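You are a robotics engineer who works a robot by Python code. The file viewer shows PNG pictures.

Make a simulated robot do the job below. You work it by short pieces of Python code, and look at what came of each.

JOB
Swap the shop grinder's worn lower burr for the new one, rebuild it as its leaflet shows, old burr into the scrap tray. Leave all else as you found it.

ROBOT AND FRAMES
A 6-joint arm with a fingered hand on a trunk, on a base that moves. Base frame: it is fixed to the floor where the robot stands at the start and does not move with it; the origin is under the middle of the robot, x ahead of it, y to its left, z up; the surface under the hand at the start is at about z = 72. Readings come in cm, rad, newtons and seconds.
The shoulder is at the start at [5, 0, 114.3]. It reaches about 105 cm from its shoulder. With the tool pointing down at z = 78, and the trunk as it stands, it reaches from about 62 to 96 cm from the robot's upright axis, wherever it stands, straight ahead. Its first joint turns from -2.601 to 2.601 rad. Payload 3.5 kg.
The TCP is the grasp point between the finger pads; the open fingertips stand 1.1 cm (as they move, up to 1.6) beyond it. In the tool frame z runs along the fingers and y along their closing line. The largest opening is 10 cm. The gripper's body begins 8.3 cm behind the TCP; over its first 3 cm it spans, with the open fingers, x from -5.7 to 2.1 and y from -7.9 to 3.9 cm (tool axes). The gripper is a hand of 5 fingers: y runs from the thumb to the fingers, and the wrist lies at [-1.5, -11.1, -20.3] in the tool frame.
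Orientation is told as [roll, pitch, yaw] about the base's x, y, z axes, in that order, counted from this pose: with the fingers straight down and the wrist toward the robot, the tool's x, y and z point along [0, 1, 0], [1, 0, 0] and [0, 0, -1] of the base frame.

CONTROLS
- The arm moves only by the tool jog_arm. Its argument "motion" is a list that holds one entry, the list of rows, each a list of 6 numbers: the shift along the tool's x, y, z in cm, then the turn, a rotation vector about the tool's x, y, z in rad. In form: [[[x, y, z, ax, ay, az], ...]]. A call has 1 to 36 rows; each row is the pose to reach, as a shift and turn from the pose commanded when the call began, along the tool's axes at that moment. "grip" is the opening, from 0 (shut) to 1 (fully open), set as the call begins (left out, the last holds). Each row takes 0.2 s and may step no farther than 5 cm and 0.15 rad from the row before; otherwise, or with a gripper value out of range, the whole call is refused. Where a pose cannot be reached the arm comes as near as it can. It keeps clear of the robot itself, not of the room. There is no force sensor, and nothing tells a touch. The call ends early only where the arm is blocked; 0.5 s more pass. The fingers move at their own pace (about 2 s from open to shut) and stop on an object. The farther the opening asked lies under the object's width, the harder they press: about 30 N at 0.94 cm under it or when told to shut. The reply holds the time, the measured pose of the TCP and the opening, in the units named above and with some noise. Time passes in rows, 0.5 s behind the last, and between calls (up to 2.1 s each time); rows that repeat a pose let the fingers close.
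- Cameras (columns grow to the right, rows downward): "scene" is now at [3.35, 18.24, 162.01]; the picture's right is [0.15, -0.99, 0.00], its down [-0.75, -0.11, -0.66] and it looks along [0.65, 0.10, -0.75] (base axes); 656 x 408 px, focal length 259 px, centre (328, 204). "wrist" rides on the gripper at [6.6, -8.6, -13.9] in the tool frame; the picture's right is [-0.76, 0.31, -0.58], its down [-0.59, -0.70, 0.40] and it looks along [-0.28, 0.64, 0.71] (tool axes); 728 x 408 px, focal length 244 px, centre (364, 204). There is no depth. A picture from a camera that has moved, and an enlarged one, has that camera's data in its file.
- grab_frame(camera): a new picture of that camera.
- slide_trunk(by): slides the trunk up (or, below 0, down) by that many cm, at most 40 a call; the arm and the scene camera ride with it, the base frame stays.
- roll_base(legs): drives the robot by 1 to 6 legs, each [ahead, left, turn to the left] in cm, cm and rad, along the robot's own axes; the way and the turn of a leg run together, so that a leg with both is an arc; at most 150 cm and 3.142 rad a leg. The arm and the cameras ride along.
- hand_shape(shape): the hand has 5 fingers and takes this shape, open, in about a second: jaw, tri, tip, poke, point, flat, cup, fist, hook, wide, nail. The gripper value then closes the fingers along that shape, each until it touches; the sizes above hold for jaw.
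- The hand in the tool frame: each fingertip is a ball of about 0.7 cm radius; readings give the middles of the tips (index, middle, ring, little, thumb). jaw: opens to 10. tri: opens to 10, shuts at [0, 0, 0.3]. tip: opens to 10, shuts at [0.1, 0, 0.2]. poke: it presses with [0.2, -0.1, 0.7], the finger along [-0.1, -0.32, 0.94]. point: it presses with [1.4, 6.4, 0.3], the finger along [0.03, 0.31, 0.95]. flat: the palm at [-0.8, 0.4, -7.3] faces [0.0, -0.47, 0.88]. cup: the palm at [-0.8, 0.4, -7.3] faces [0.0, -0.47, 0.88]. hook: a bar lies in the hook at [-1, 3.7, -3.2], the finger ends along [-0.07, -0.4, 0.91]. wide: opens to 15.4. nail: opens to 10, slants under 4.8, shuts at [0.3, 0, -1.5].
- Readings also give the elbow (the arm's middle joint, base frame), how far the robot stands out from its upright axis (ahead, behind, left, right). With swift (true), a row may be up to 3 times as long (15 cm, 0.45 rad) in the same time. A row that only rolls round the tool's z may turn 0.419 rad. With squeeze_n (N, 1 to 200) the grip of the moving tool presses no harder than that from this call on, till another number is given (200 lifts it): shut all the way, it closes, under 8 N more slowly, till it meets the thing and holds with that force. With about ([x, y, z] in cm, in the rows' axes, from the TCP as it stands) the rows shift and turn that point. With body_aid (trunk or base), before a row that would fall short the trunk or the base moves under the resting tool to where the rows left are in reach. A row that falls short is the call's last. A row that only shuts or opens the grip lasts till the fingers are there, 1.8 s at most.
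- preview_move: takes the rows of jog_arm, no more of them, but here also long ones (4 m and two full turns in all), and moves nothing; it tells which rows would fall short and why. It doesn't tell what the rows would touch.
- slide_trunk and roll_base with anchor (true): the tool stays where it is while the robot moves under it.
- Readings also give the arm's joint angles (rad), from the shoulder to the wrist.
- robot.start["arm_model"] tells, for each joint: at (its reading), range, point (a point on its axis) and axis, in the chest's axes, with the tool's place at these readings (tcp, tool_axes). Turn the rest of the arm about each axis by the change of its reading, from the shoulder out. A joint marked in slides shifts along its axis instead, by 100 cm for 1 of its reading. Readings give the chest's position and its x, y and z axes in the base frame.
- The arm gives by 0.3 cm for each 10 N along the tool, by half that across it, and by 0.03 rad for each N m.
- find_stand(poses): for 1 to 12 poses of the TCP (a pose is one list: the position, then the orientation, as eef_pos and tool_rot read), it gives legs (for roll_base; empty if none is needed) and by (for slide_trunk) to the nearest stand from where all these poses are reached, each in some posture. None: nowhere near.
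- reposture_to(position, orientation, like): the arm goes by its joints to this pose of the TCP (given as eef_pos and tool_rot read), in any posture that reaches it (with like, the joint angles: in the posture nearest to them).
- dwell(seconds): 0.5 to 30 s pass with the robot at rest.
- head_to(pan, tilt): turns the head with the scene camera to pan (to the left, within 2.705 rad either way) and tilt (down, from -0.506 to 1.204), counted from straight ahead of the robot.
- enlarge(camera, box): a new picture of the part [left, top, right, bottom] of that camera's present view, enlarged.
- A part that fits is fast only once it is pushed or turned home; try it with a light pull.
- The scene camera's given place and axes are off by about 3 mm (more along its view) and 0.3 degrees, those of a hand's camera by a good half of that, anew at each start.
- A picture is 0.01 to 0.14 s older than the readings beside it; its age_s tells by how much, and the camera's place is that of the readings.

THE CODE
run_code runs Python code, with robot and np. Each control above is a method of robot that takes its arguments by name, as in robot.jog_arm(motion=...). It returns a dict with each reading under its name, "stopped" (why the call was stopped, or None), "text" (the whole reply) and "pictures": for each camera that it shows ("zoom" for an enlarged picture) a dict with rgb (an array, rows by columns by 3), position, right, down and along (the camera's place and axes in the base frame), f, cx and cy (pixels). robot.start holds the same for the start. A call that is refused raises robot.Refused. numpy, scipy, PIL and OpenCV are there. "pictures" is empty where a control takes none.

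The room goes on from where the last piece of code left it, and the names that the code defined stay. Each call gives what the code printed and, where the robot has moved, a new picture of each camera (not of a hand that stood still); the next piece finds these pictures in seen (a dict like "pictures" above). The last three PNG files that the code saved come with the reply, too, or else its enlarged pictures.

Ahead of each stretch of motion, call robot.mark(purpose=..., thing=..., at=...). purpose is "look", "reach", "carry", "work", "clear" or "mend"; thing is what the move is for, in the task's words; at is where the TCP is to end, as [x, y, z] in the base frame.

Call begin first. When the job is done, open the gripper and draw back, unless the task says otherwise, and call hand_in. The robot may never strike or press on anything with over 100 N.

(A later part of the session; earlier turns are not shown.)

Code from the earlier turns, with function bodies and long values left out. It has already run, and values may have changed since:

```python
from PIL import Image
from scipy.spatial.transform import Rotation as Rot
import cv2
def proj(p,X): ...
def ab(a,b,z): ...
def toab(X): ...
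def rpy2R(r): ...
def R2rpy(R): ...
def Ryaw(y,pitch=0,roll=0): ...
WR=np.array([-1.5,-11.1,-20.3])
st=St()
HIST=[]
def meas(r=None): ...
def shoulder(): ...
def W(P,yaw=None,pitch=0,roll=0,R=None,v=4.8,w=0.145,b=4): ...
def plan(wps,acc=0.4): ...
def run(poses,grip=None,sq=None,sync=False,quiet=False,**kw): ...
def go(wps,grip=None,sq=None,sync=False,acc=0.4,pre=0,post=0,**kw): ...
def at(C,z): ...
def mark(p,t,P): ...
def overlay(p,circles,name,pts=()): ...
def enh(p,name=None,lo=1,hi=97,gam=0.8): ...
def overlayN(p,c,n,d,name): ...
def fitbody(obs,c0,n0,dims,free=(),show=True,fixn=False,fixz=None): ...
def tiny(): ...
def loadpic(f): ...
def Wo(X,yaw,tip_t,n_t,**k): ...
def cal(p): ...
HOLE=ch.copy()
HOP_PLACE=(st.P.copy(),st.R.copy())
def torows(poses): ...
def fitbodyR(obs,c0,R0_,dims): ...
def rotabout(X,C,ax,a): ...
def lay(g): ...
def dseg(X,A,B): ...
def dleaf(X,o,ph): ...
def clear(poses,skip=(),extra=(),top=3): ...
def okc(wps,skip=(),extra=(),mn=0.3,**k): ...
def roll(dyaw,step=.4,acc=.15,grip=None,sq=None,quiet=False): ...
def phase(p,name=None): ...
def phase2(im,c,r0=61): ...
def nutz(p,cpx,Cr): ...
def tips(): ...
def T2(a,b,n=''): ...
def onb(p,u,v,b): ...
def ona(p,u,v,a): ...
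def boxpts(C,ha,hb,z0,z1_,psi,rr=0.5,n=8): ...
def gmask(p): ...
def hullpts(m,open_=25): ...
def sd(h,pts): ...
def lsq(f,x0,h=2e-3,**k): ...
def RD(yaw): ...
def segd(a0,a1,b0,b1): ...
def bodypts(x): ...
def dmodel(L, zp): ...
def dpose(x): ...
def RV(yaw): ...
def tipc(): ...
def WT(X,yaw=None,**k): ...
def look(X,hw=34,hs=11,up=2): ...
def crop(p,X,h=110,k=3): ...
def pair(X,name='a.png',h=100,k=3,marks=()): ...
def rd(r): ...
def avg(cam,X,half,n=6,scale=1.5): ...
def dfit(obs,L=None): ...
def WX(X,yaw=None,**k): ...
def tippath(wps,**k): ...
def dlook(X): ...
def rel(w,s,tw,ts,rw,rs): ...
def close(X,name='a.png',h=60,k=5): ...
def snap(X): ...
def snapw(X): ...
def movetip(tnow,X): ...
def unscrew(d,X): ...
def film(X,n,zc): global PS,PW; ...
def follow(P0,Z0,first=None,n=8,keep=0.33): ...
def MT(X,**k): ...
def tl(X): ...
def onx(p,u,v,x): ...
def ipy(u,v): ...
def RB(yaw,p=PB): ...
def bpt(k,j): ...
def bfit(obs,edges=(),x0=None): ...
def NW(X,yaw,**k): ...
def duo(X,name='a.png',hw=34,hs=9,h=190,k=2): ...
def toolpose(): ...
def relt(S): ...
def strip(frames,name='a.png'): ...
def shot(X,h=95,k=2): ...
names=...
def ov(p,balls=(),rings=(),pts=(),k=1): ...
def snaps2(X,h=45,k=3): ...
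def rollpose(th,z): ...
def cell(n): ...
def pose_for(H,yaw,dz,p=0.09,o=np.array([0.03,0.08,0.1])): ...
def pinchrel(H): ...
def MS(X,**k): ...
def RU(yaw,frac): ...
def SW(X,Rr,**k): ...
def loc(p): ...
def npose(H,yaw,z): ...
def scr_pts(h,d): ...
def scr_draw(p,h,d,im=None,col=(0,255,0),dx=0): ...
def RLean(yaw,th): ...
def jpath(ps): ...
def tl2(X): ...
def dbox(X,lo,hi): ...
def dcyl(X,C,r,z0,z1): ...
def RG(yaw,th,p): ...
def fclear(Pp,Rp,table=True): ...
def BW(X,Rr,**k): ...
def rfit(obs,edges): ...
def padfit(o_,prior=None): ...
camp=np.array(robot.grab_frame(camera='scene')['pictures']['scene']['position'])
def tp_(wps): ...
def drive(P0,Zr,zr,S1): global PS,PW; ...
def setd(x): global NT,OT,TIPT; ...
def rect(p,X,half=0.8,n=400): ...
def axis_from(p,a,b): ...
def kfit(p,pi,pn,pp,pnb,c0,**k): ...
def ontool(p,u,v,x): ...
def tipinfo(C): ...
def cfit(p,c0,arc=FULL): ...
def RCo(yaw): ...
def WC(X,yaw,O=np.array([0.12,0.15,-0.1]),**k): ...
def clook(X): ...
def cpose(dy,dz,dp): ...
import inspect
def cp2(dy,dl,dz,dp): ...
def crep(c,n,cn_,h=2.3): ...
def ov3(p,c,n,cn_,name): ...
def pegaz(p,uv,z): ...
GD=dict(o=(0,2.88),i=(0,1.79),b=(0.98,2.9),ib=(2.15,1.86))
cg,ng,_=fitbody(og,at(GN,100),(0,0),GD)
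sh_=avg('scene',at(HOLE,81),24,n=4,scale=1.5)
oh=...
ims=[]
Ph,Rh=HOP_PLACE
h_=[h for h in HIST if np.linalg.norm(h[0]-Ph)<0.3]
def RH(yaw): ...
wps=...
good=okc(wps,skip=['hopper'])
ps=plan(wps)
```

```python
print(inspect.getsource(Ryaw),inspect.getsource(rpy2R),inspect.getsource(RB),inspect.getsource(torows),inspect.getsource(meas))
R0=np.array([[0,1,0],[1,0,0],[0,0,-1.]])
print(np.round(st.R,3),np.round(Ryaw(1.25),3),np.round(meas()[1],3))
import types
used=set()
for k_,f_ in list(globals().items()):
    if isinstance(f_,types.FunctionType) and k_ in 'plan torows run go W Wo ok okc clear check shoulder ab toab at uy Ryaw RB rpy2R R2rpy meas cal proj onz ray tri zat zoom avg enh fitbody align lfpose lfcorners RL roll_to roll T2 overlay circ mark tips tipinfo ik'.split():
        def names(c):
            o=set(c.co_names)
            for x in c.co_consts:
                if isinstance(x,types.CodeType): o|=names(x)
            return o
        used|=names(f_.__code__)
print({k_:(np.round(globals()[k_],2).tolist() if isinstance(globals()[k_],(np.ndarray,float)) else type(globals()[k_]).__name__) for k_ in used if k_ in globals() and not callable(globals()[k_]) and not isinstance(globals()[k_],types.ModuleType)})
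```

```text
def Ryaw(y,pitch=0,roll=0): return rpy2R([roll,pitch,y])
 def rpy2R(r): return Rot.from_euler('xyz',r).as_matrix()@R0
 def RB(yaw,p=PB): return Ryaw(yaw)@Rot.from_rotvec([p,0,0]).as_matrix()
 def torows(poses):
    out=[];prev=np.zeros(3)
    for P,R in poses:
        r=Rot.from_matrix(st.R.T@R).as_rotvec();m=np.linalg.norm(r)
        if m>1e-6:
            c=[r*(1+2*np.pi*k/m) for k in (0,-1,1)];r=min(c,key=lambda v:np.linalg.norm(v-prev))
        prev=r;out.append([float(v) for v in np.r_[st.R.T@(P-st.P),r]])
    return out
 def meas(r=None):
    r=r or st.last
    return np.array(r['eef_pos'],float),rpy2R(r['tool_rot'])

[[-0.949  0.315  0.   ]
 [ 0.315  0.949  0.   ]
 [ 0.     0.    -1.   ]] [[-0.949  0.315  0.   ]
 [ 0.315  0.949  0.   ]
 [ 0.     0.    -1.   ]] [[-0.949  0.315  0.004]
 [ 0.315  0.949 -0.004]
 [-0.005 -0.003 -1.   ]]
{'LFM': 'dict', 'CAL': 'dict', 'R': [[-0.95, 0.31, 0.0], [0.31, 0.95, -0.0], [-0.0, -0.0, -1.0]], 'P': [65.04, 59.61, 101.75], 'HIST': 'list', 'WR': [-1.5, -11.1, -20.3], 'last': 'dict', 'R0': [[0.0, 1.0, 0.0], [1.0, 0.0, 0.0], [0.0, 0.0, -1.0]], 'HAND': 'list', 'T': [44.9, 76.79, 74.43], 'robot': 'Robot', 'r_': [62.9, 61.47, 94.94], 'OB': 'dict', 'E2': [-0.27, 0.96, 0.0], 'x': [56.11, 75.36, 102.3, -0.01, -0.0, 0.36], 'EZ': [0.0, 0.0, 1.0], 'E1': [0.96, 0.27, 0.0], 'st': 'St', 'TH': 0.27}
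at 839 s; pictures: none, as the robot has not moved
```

```python
wps=[W(st.P+[2.5,-3,1.8],R=RB(1.2,-0.03),b=3),W(ab(85,22,106),R=RB(0.95,-0.1),b=10),W(ab(92,-5,105.5),R=RB(0.6,-0.15),b=15),W(ab(99,-38,101),R=RH(0.3),b=10),W(Ph+[0,0,7.5],R=Rh,b=3),W(Ph,R=Rh,v=2.5)]
good=okc(wps,skip=['hopper']);print(good)
ps=plan(wps);print(len(ps),[round(float(np.linalg.norm(P+R@WR-shoulder())),1) for P,R in ps])
print(robot.preview_move(motion=[torows(ps[:36])])['text'][:400])
if good:
    mark('reach','hopper',Ph)
    go(wps,grip=0.45);tips()
    w=avg('wrist',at(HOLE,82),110,n=2,scale=1.5);enh(w,'a.png',hi=99.5,gam=.7)
    s=avg('scene',at(HOLE,82),24,n=4,scale=1.5);enh(s,'b.png',hi=99,gam=.7)
```

```text
clear: [(('tips', 'leafF'), 5.7, 11), (('thMCP', 'leafF'), 9.8, 10), (('tips', 'body'), 10.1, 1)]
True
25 [58.3, 57.6, 56.3, 55.2, 54.4, 54.0, 53.9, 54.2, 54.7, 55.6, 56.7, 58.1, 59.8, 61.6, 63.7, 65.9, 68.4, 70.9, 73.6, 76.2, 78.5, 79.5, 80.0, 80.4, 80.6]
every row is in reach
fingertips at the last pose, as now bent (base frame): [[113.2, -17.5, 85.7], [113.5, -19.1, 85.9], [107.4, -22.0, 89.1], [107.6, -22.9, 90.0], [105.3, -20.4, 84.1]]
t 845.0 n 25 stop None pos [109.52 -19.36  85.21] rpy [-0.05, -0.209, 0.253] gap 4.53 err [ 0.179 -0.018  0.085] [-0.006  0.    -0.003]
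   tips [0.83, 2.92, 0.42] [-0.76, 3.01, 0.36] [0.05, -3.0, 0.32] gap 4.53
at 845 s; pictures: scene, wrist, a.png, b.png
```

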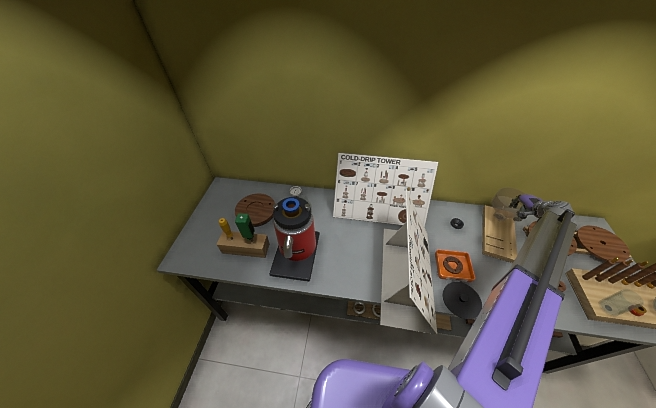

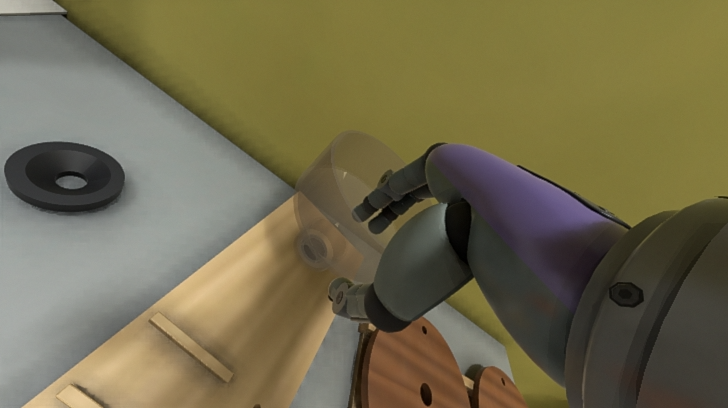

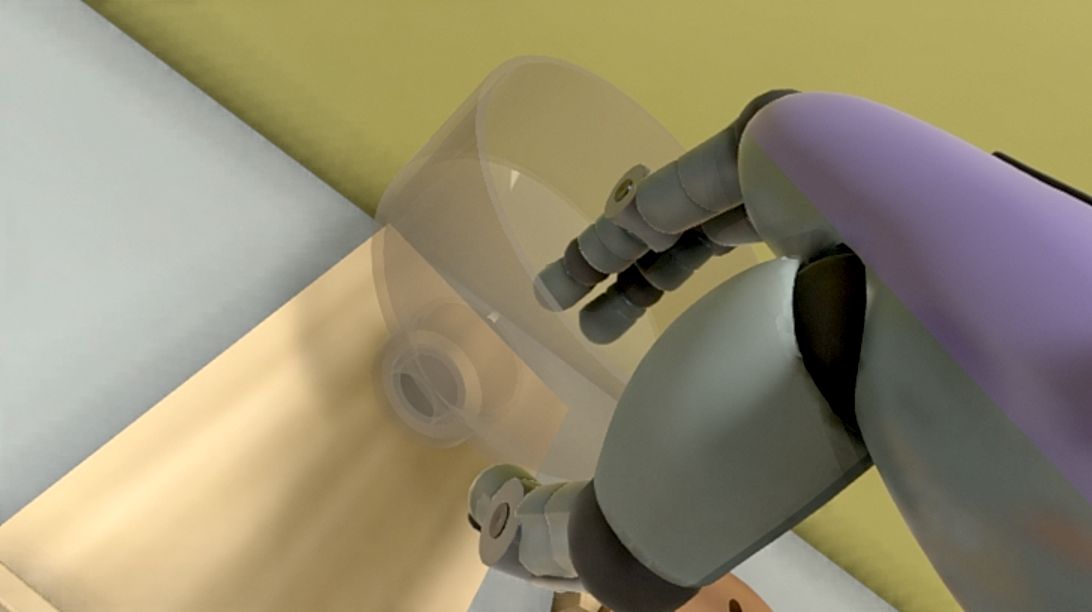

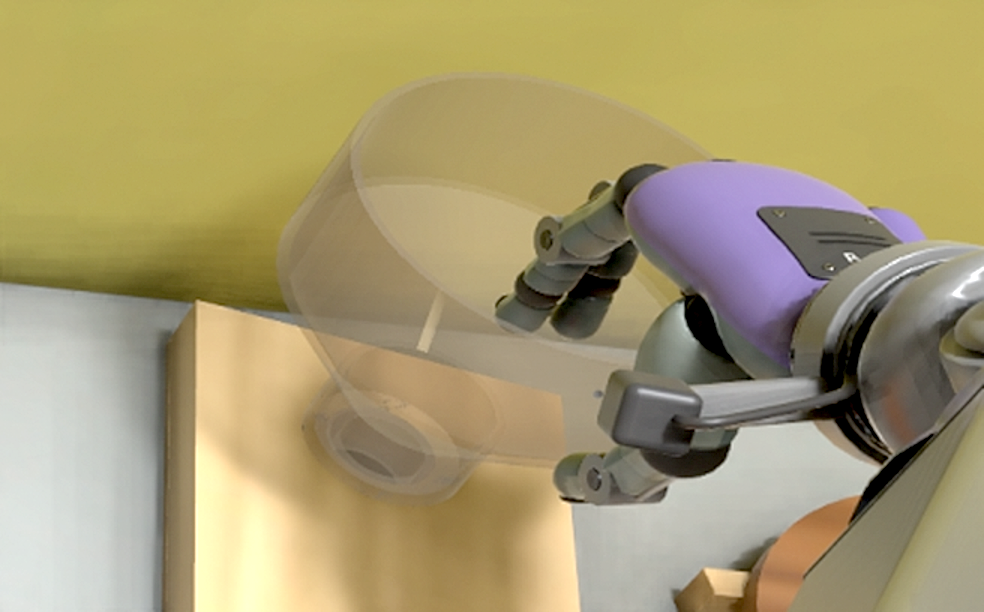

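```python
Pq=Ph+[-0.25,0.1,-0.35]
mark('reach','hopper',Pq)
run([(Pq,Rh)],grip=0.2,quiet=True)
run([(Pq,Rh)],grip=0,sq=200);tips()
assert st.last['finger_gap']<0.6
mark('carry','hopper',Pq+[0,0,4])
go([W(Pq+[0,0,4.0],R=Rh,v=1.2)],acc=.25);tips()
w=avg('wrist',at(HOLE,85),110,n=2,scale=1.5);enh(w,'a.png',hi=99.5,gam=.7)
s=avg('scene',at(HOLE,84),28,n=4,scale=1.5);enh(s,'b.png',hi=99,gam=.7)
```

```text
t 847.6 n 1 stop None pos [109.17 -19.16  84.84] rpy [-0.05, -0.209, 0.253] gap 0.22 err [0.079 0.082 0.065] [-0.006  0.    -0.003]
   tips [0.76, 0.97, 0.36] [-0.82, 0.57, 0.27] [0.16, -0.63, 0.23] gap 0.22
t 849.1 n 5 stop None pos [109.09 -19.32  89.06] rpy [-0.047, -0.207, 0.254] gap 0.06 err [-0.001 -0.078  0.285] [-0.003  0.003 -0.001]
   tips [0.39, 0.85, 0.25] [-0.91, 0.34, 0.27] [-0.03, -0.59, 0.19] gap 0.06
at 849 s; pictures: scene, wrist, a.png, b.png
```

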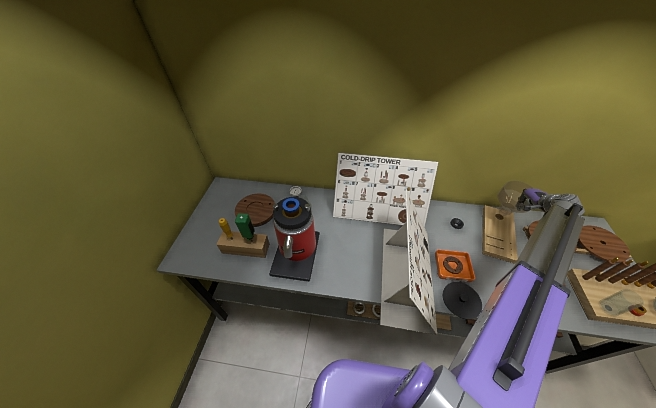

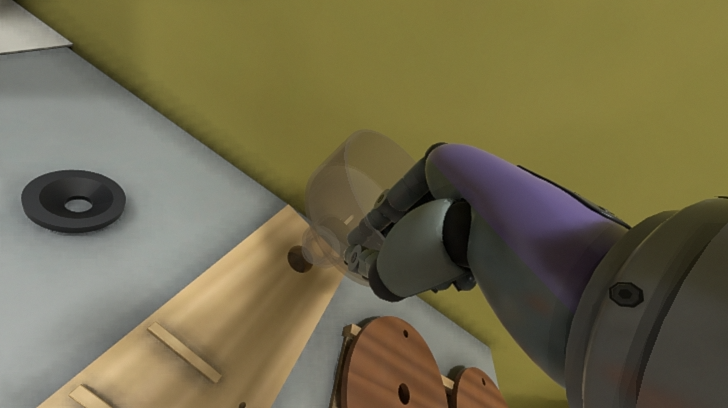

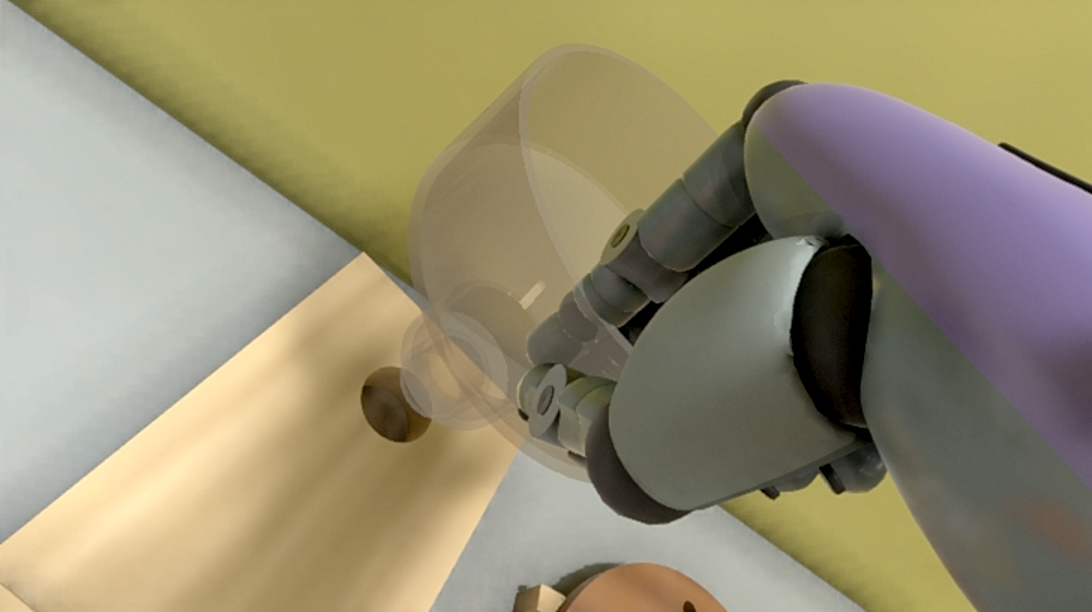

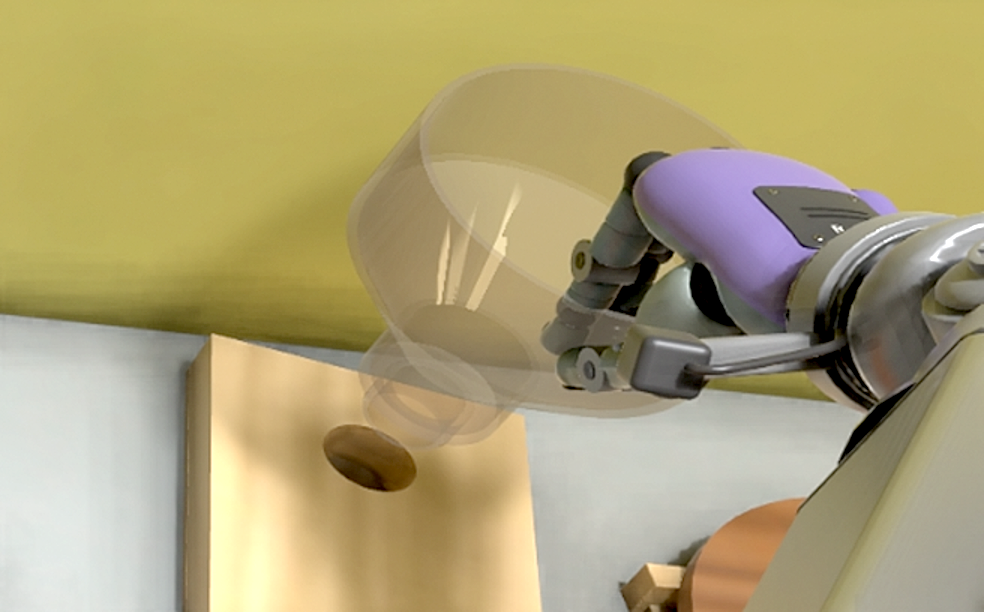

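```python
oh=[(w,'rim',[(519,120),(526,78),(548,52),(578,43),(625,58),(680,97),(528,185),(553,245),(580,283),(628,350)]),(s,'rim',[(419,140),(430,105),(470,75),(535,63),(610,75),(690,110),(432,185),(475,240),(540,290)]),(w,'spig',[(400,378),(408,400),(428,418),(455,421)]),(s,'spig',[(362,398),(380,428),(415,447),(445,444)])]
HD3=dict(rim=(0,6.75),spig=(14.0,1.65))
ch_,nh_,dh_=fitbody(oh,at(HOLE,91),(0,0),HD3,free=[('spig',0)])
P,R=meas();ht=R.T@(ch_-dh_['spig'][0]*nh_-P);hn=R.T@nh_;print(ht,hn,'tip',ch_-dh_['spig'][0]*nh_)
overlayN(w,ch_,nh_,dh_,'a.png')
GG=np.array([64.93,59.56,0])
for YH2 in (1.3,1.45,1.6):
    Wf=Wo(at(GG,100.9),YH2,ht,hn);print(YH2,Wf['P'],np.linalg.norm(Wf['P']+Wf['R']@WR-shoulder()),R2rpy(Wf['R']),'sight',segd(camp,at(GG,100.3),shoulder(),Wf['P']+Wf['R']@WR))
```

```text
c [115.474 -19.19   91.508] n [-0.029 -0.038  0.999] {'rim': [0.0, 6.75], 'spig': [14.0, 1.65]} res 0.043 0.144
[-0.467  4.231 12.707] [-0.076  0.168 -0.983] tip [115.886 -18.654  77.529]
1.3 [ 61.892  53.863 112.643] 50.162158100003786 [-0.077 -0.169  1.307] sight (12.7, np.float64(0.87))
1.45 [ 62.778  53.473 112.643] 51.82052673396713 [-0.077 -0.169  1.457] sight (14.9, np.float64(0.82))
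1.6 [ 63.712  53.219 112.643] 53.949810225178744 [-0.077 -0.169  1.607] sight (16.7, np.float64(0.78))
at 849 s; pictures: a.png
```

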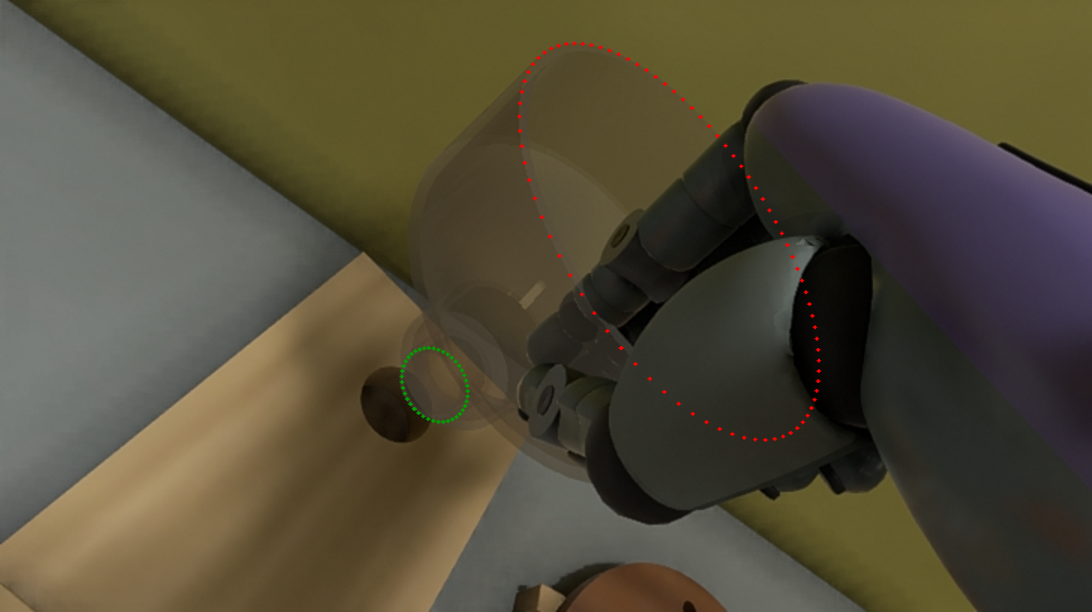

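```python
YH2=1.35;OH=np.array([0.12,0.12,-0.2])
wps=[Wo(at(HOLE,84)-[1.0,0,0],0.25,ht,hn,b=4),Wo(ab(102,-42,98),0.25,ht,hn,b=12),Wo(ab(100,-15,104.5),0.5,ht,hn,b=14),Wo(ab(90,24,104.5),1.0,ht,hn,b=10),Wo(at(GG,104.5)-OH,YH2,ht,hn,b=2.5),Wo(at(GG,101.2)-OH,YH2,ht,hn,v=1.5)]
ps=plan(wps,.25);print(len(ps),[round(float(np.linalg.norm(P+R@WR-shoulder())),1) for P,R in ps])
ex=[('spig',ht+1.6*hn,2.0),('bowl',ht+10.5*hn,7.6)]
good=okc(wps,skip=['hopper'],extra=ex,acc=.25)
print([np.round(toab(P+R@ht),0).tolist() for P,R in ps[::2]])
if good:
    mark('carry','hopper',wps[-1]['P'])
    go(wps,acc=.25);tips()
    w=avg('wrist',at(GG,101.5),50,n=3,scale=1.5);enh(w,'a.png',hi=99.5,gam=.7)
    s=avg('scene',at(GG,102),14,n=6,scale=1.5);enh(s,'b.png',hi=99,gam=.7)
```

```text
27 [79.3, 78.8, 78.1, 76.6, 74.4, 72.3, 70.0, 67.8, 65.7, 63.9, 62.1, 60.4, 58.8, 57.3, 56.0, 54.9, 54.0, 53.5, 53.1, 52.7, 52.2, 51.7, 51.4, 51.3, 51.1, 50.7, 50.6]
clear: [(('bowl', 'wall'), 1.6, 1), (('spig', 'table'), 5.2, 1), (('spig', 'leafF'), 5.7, 15)]
[[107.0, -49.0, 78.0], [106.0, -48.0, 82.0], [104.0, -46.0, 90.0], [102.0, -39.0, 97.0], [101.0, -30.0, 101.0], [100.0, -20.0, 103.0], [99.0, -10.0, 104.0], [96.0, -0.0, 104.0], [94.0, 10.0, 104.0], [91.0, 19.0, 105.0], [86.0, 29.0, 105.0], [81.0, 37.0, 105.0], [78.0, 40.0, 103.0], [78.0, 40.0, 101.0]]
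t 855.7 n 27 stop None pos [ 62.33  53.71 112.8 ] rpy [-0.079, -0.158, 1.354] gap 0.2 err [ 0.269  0.112 -0.343] [-0.011  0.    -0.003]
   tips [0.68, 0.77, 0.19] [-0.97, 0.53, 0.32] [-0.06, -0.41, 0.12] gap 0.2
at 856 s; pictures: scene, wrist, a.png, b.png
```

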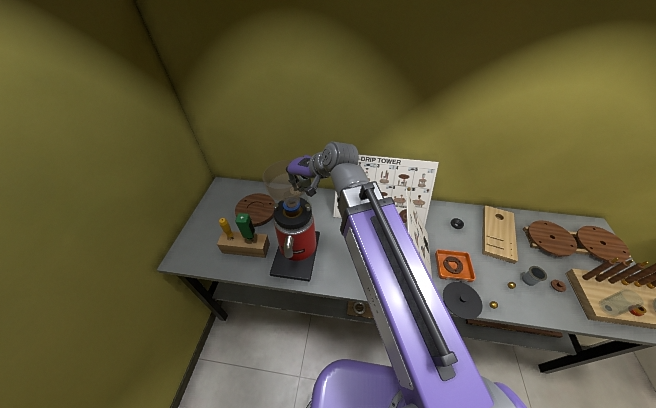

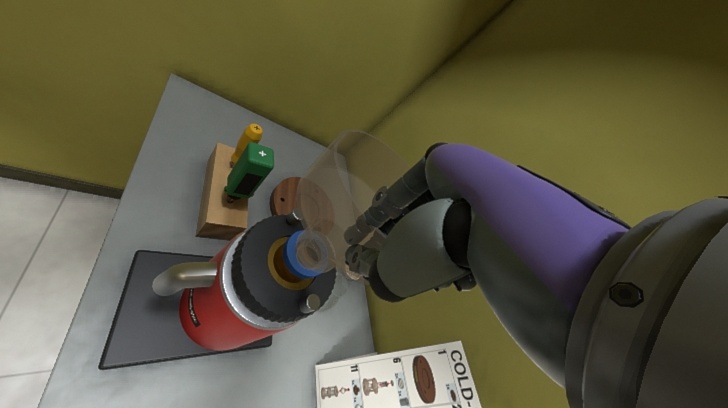

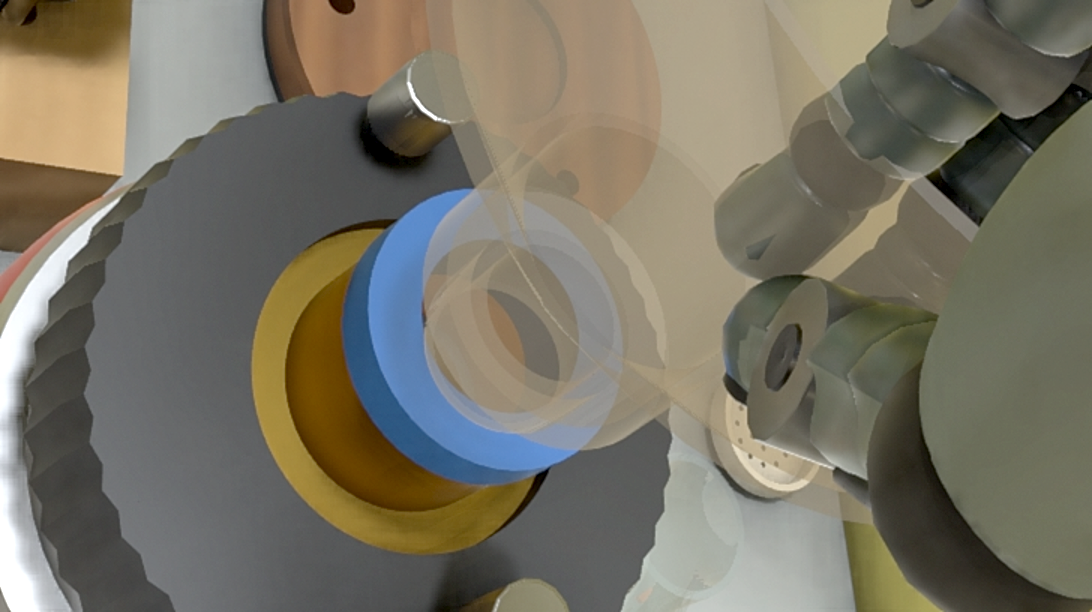

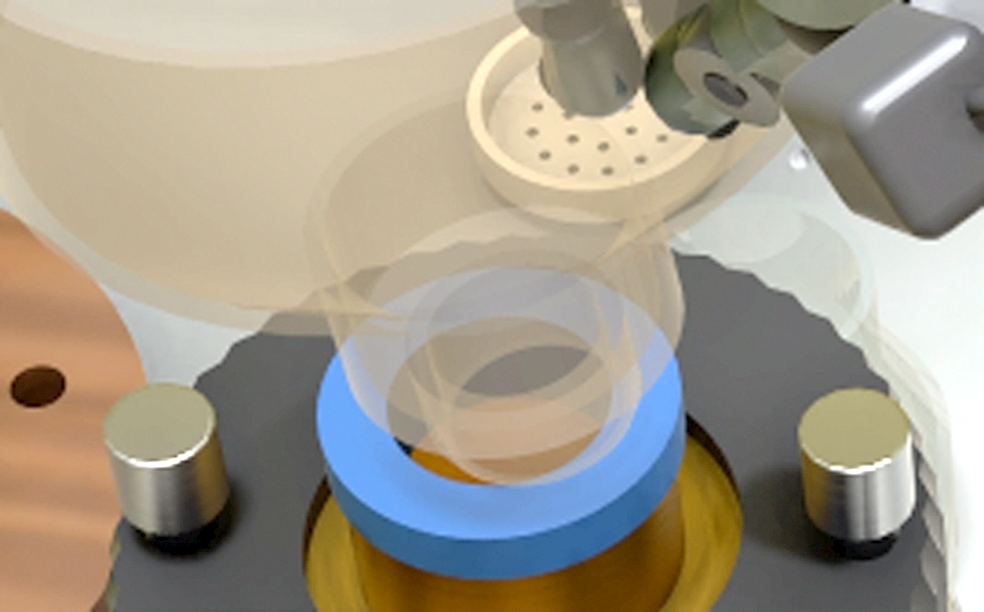

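```python
w=avg('wrist',at(GG,101.2),34,n=4,scale=1.5);enh(w,'a.png',lo=3,hi=99.5,gam=1.0)
s=avg('scene',at(GG,101.5),9,n=8,scale=1.5);enh(s,'b.png',lo=3,hi=97,gam=1.0)
w2=avg('wrist',at(GG,112),110,n=2,scale=1.0);s2=avg('scene',at(GG,111),28,n=4,scale=1.0)
Image.fromarray(np.vstack([enh(w2,hi=99.5,gam=.7)['rgb'],np.pad(enh(s2,hi=99,gam=.7)['rgb'],((0,0),(0,72),(0,0)))])).save('c.png');print(w2['rgb'].shape,s2['rgb'].shape)
```

```text
(408, 728, 3) (408, 656, 3)
at 856 s; pictures: a.png, b.png, c.png
```

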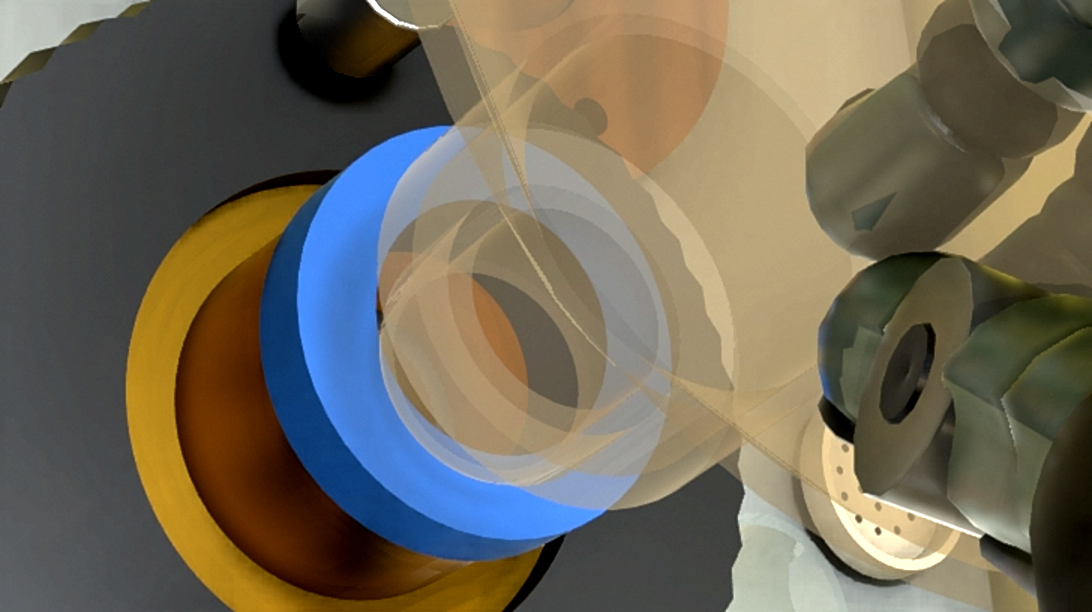

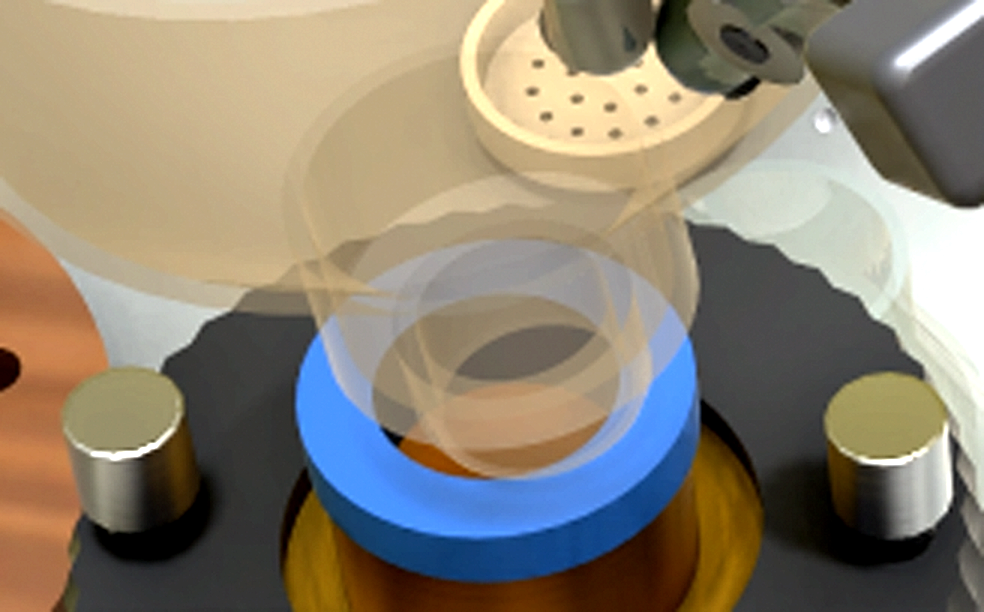

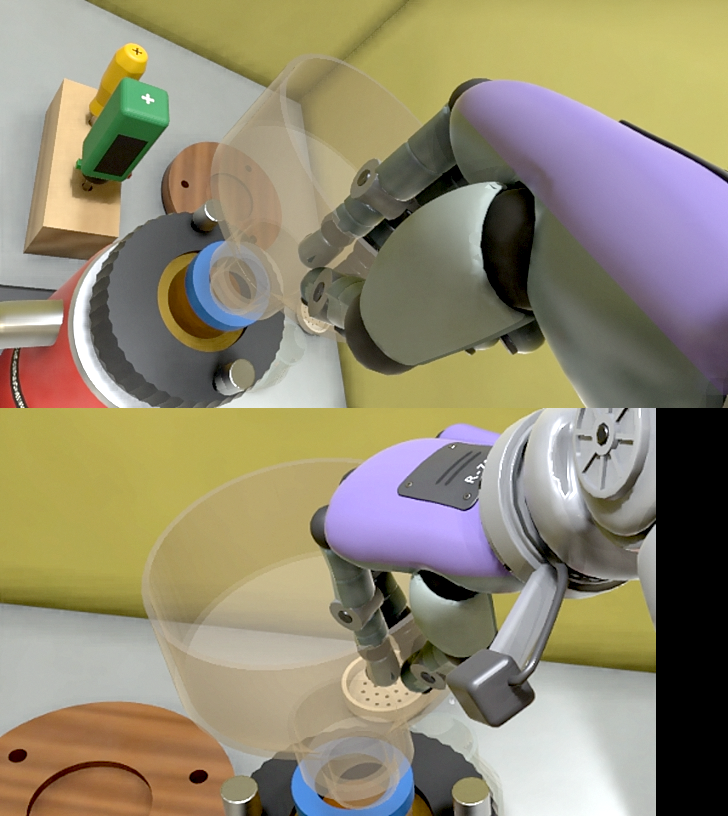

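```python
osp=[(w,'spig',[(381,345),(392,398),(425,448),(470,478),(515,484)]),(w,'si',[(472,272),(520,288),(560,335),(578,400)]),(s,'spig',[(432,440),(470,468),(520,478),(575,468),(620,438),(646,395)]),(s,'si',[(452,375),(490,342),(550,324),(595,330)])]
onk=[(w,'neck',[(378,260),(386,200),(415,158),(545,497),(605,509),(660,498),(736,380),(722,280),(680,205)]),(s,'neck',[(340,388),(375,420),(697,290),(682,332)])]
orim=[(w2,'rim',[(284,95),(290,65),(310,55),(345,65),(385,97),(292,140),(312,185),(335,218)]),(s2,'rim',[(144,185),(160,130),(210,85),(280,58),(350,52),(160,225),(205,255),(270,262),(340,247)])]
HD4=dict(rim=(0,6.75),spig=(14.0,1.65),si=(14.0,1.45),neck=(12.3,2.7))
ch_,nh_,dh_=fitbody(osp+onk+orim,at(GG,115),(0,0),HD4,free=[('si',1),('neck',0),('neck',1),('spig',1)])
cs_,_,ds_=fitbody(osp,at(GG,101),nh_,dict(spig=(0,1.65),si=(0,1.45)),free=[('si',1),('spig',1)],fixn=True)
og=[(w,'o',[(298,290),(312,205),(355,155),(430,126),(310,375),(350,455),(420,515),(500,540),(570,530),(660,290),(668,400)]),(w,'i',[(400,230),(470,199),(540,225),(595,300),(604,370),(570,435),(510,455),(440,428)]),(s,'o',[(296,400),(312,345),(310,455),(360,505),(430,532),(500,537),(580,520),(650,475),(693,405),(690,345),(650,285),(560,242),(480,242)]),(s,'i',[(372,395),(400,335),(460,300),(530,295),(595,322),(620,375),(385,435),(430,468),(480,479)])]
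cg,_,dg=fitbody(og,at(GG,100.1),(0,0),GD,fixn=True,free=[('o',1),('i',1)])
print('tip-gasket',ch_-14*nh_-cg,cs_-cg)
overlayN(w,ch_,nh_,dh_,'a.png');overlayN(s,ch_,nh_,dh_,'b.png')
```

```text
c [ 64.732  60.249 114.272] n [-0.012  0.103  0.995] {'rim': [0.0, 6.75], 'spig': [14.0, 1.69], 'si': [14.0, 1.33], 'neck': [12.28, 2.7]} res 0.055 0.195
c [ 64.599  59.101 103.73 ] n [-0.011  0.102  0.995] {'spig': [0.0, 4.24], 'si': [0.0, 2.23]} res 0.171 0.378
c [ 64.781  59.378 100.334] n [ 0. -0.  1.] {'o': [0.0, 2.89], 'i': [0.0, 1.79], 'b': [0.98, 2.9], 'ib': [2.15, 1.86]} res 0.037 0.09
tip-gasket [ 0.113 -0.566  0.013] [-0.181 -0.277  3.396]
at 856 s; pictures: a.png, b.png
```

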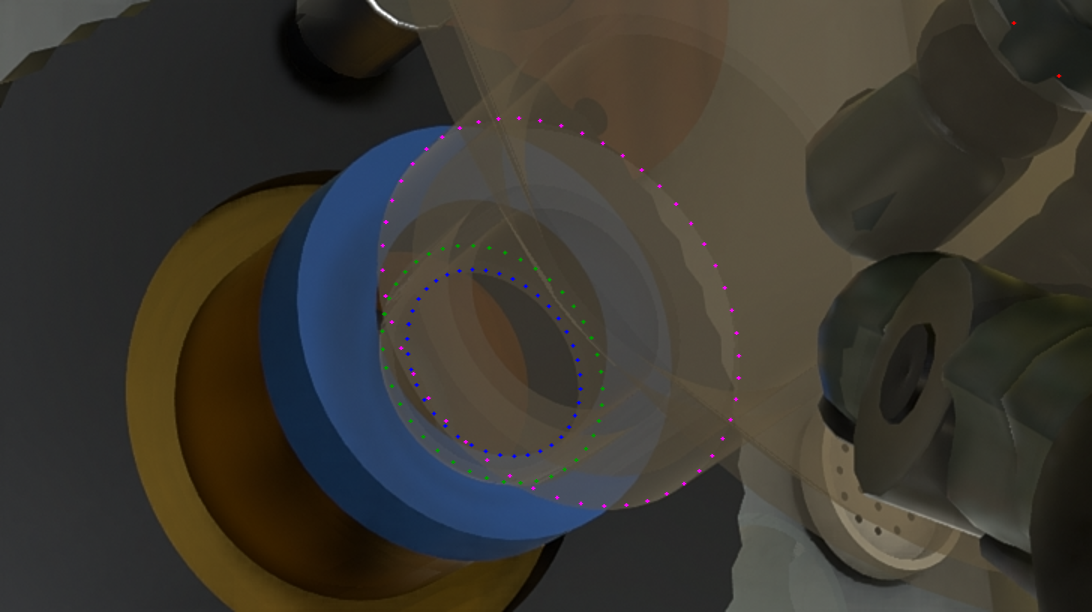

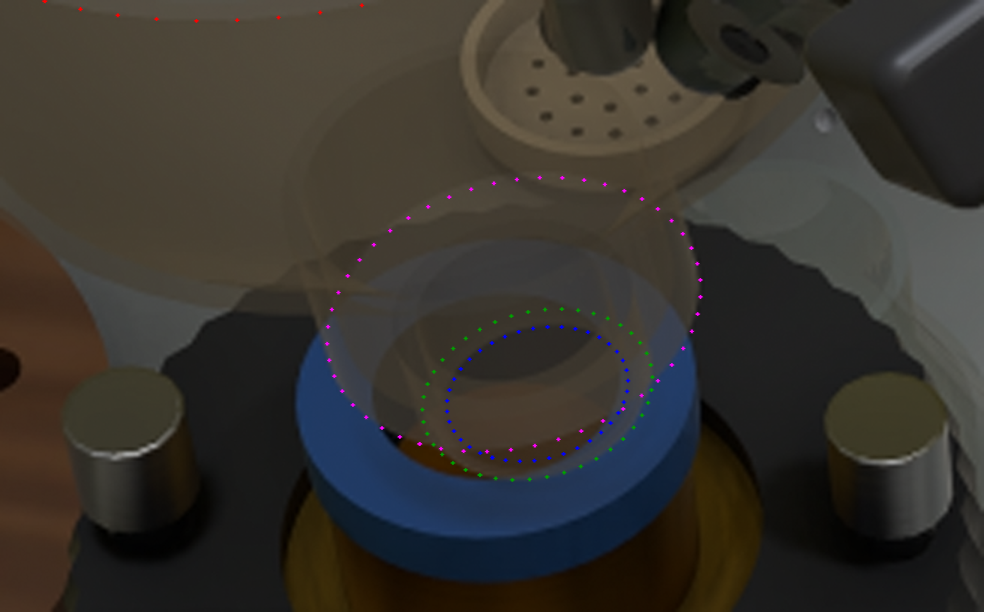

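```python
tipw=ch_-14*nh_
d_=tipw-cg;d_[2]+=0.1
Pc,Rc=st.P.copy(),st.R.copy()
tipc=np.array([GG[0],GG[1],100.1])+d_          # tip, in the gasket's true frame
ht=Rc.T@(tipc-Pc);hn=Rc.T@nh_;print(ht,hn)
Wf=Wo(at(GG,100.65),YH2,ht,hn,v=0.5,w=0.035)
print(R2rpy(Wf['R']),Wf['P'],np.linalg.norm(Wf['P']+Wf['R']@WR-shoulder()))
rv=Rot.from_matrix(Wf['R']@Rc.T).as_rotvec();ps=[]
for u_,uz in ((0.12,0.6),(0.4,1),(0.72,1),(0.93,1),(1,1)):
    Rk=Rot.from_rotvec(rv*u_).as_matrix()@Rc;X=tipc+(at(GG,100.65)-tipc)*[u_,u_,uz];ps.append((X-Rk@ht,Rk))
t_=robot.preview_move(motion=[torows(ps)])['text'];print(t_[:200])
if 'every row' in t_:
    mark('carry','hopper',ps[-1][0]);run(ps);tips()
    w=avg('wrist',at(GG,101.2),34,n=4,scale=1.5);enh(w,'a.png',lo=3,hi=99.5,gam=1.0)
    s=avg('scene',at(GG,101.5),9,n=8,scale=1.5);enh(s,'b.png',lo=3,hi=97,gam=1.0)
    w2=avg('wrist',at(GG,112),110,n=2,scale=1.0);s2=avg('scene',at(GG,111),28,n=4,scale=1.0)
    Image.fromarray(np.vstack([enh(w2,hi=99.5,gam=.7)['rgb'],np.pad(enh(s2,hi=99,gam=.7)['rgb'],((0,0),(0,72),(0,0)))])).save('c.png')
```

```text
[-0.703  3.651 13.834] [-0.041  0.264 -0.964]
[-0.043 -0.267  1.356] [ 62.139  52.845 112.992] 48.78627213222078
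every row is in reach
fingertips at the last pose, as now bent (base frame): [[61.7, 54.0, 112.8], [63.3, 53.4, 112.7], [63.5, 49.4, 117.7], [64.4, 49.2, 118.6], [62.3, 52.7, 112.5]]
t 857.1 n 5 stop None pos [ 62.23  53.23 112.95] rpy [-0.047, -0.262, 1.356] gap 0.02 err [ 0.091  0.385 -0.042] [-0.005 -0.003 -0.001]
   tips [0.94, 0.63, 0.2] [-0.89, 0.51, 0.31] [-0.08, -0.52, 0.18] gap 0.02
at 857 s; pictures: scene, wrist, a.png, b.png, c.png
```

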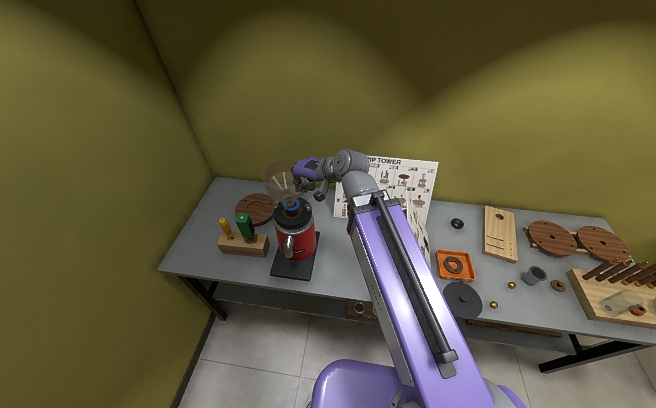

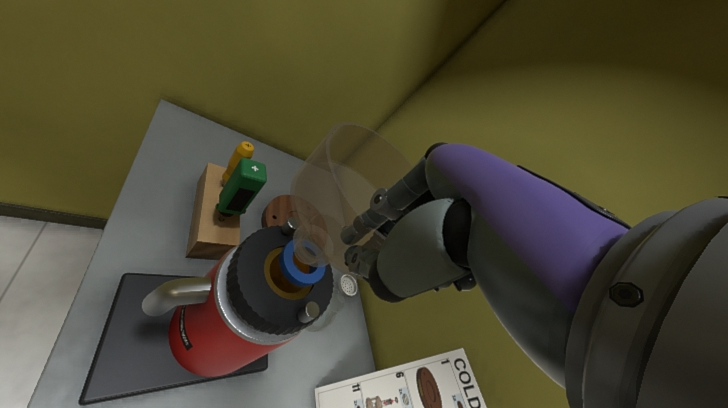

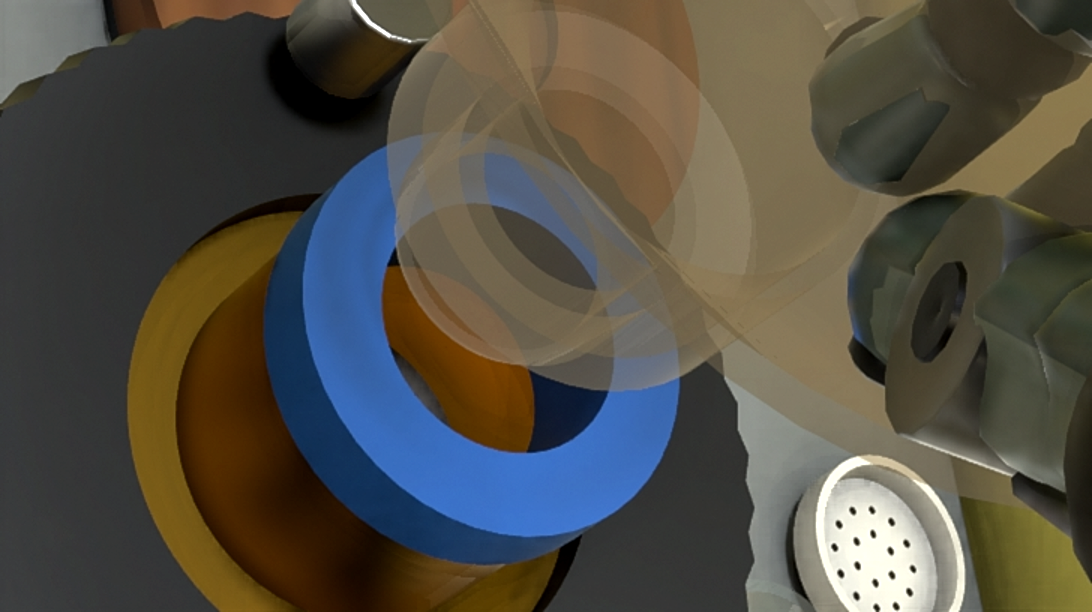

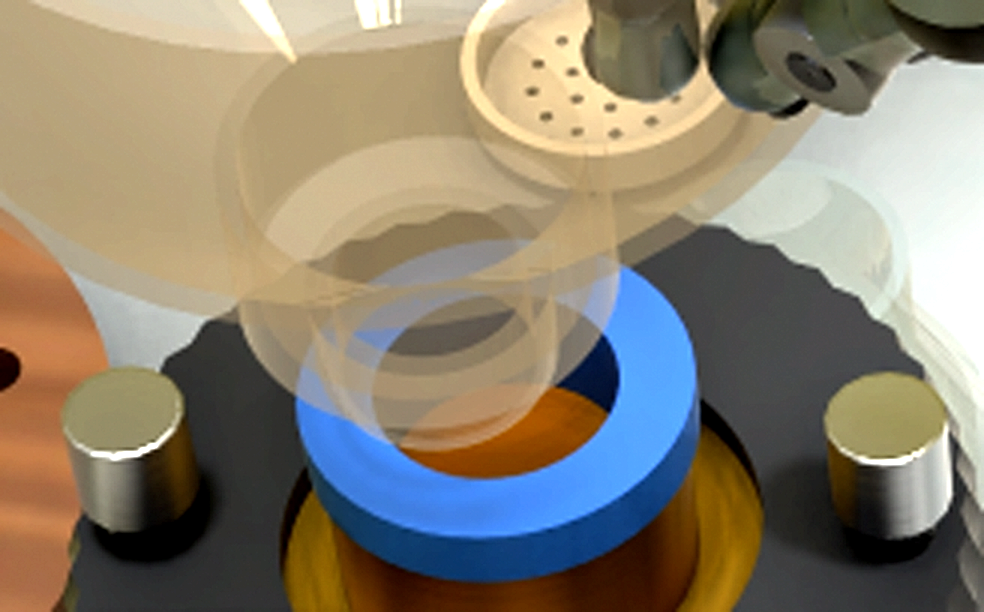

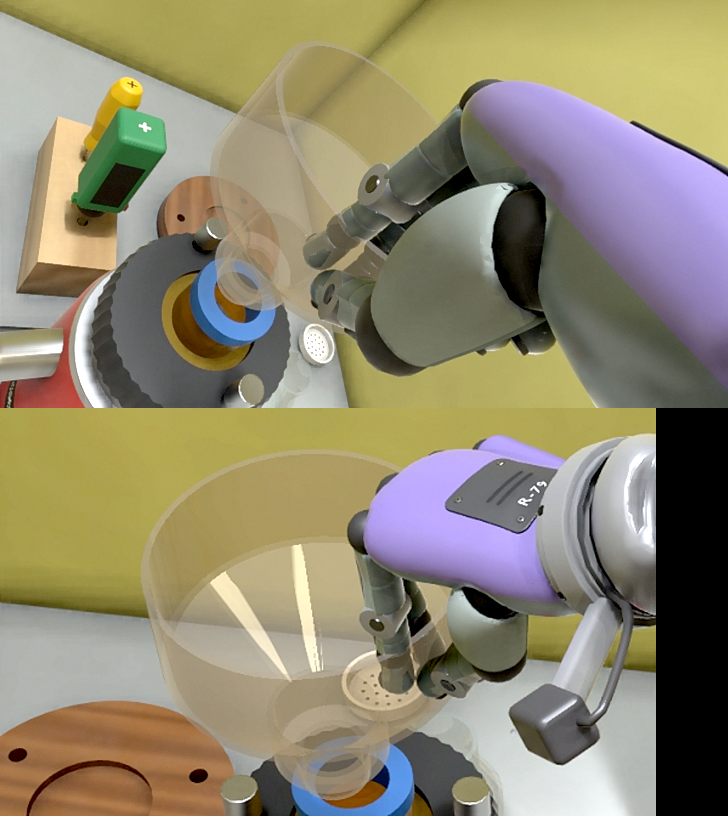

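```python
osp=[(w,'spig',[(396,225),(405,275),(440,325),(490,357),(535,365)]),(s,'spig',[(345,415),(385,444),(430,451),(485,440),(530,410),(555,365)])]
onk=[(w,'neck',[(387,150),(398,85),(430,42),(560,375),(620,390),(680,377),(725,335),(752,250),(735,170),(690,95),(620,35),(560,12)]),(s,'neck',[(238,300),(260,360),(300,400),(620,270),(605,335),(560,385),(280,195),(340,155),(420,135),(480,137)])]
orim=[(w2,'rim',[(276,85),(285,55),(310,42),(350,50),(395,85),(284,135),(305,180),(335,220)]),(s2,'rim',[(143,160),(165,105),(220,65),(290,45),(360,47),(400,60),(160,210),(205,250),(270,268),(350,258)])]
HD4=dict(rim=(0,6.75),spig=(14.0,1.69),neck=(12.28,2.7))
ch_,nh_,dh_=fitbody(osp+onk+orim,at(GG,115),(0,0),HD4)
cs_,_,ds_=fitbody(osp+onk,at(GG,101),nh_,dict(spig=(0,1.69),neck=(-1.72,2.7)),fixn=True)
og=[(w,'o',[(302,295),(318,210),(360,165),(315,380),(355,460),(425,515),(510,537),(590,523),(650,478),(678,400)]),(w,'i',[(382,295),(392,245),(395,355),(440,420),(500,450),(550,449),(595,418),(613,365)]),(s,'o',[(296,400),(312,345),(310,455),(360,505),(430,532),(500,537),(580,520),(650,475),(693,405),(690,345),(650,285),(560,245),(480,242)]),(s,'i',[(372,395),(400,335),(595,322),(620,375),(385,435),(430,468),(480,479),(550,465),(605,420)])]
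cg,_,dg=fitbody(og,at(GG,100.1),(0,0),GD,fixn=True)
print('tip-gasket',ch_-14*nh_-cg,cs_-cg)
overlayN(w,ch_,nh_,dh_,'a.png');overlayN(s,ch_,nh_,dh_,'b.png')
```

```text
c [ 63.999  59.325 115.25 ] n [-0.019 -0.046  0.999] {'rim': [0.0, 6.75], 'spig': [14.0, 1.69], 'neck': [12.28, 2.7]} res 0.048 0.249
c [ 64.382  60.079 101.089] n [-0.019 -0.046  0.999] {'spig': [0.0, 1.69], 'neck': [-1.72, 2.7]} res 0.029 0.094
c [ 64.887  59.484 100.214] n [-0. -0.  1.] {'o': [0.0, 2.88], 'i': [0.0, 1.79], 'b': [0.98, 2.9], 'ib': [2.15, 1.86]} res 0.025 0.129
tip-gasket [-0.623  0.481  1.054] [-0.505  0.595  0.875]
at 857 s; pictures: a.png, b.png
```

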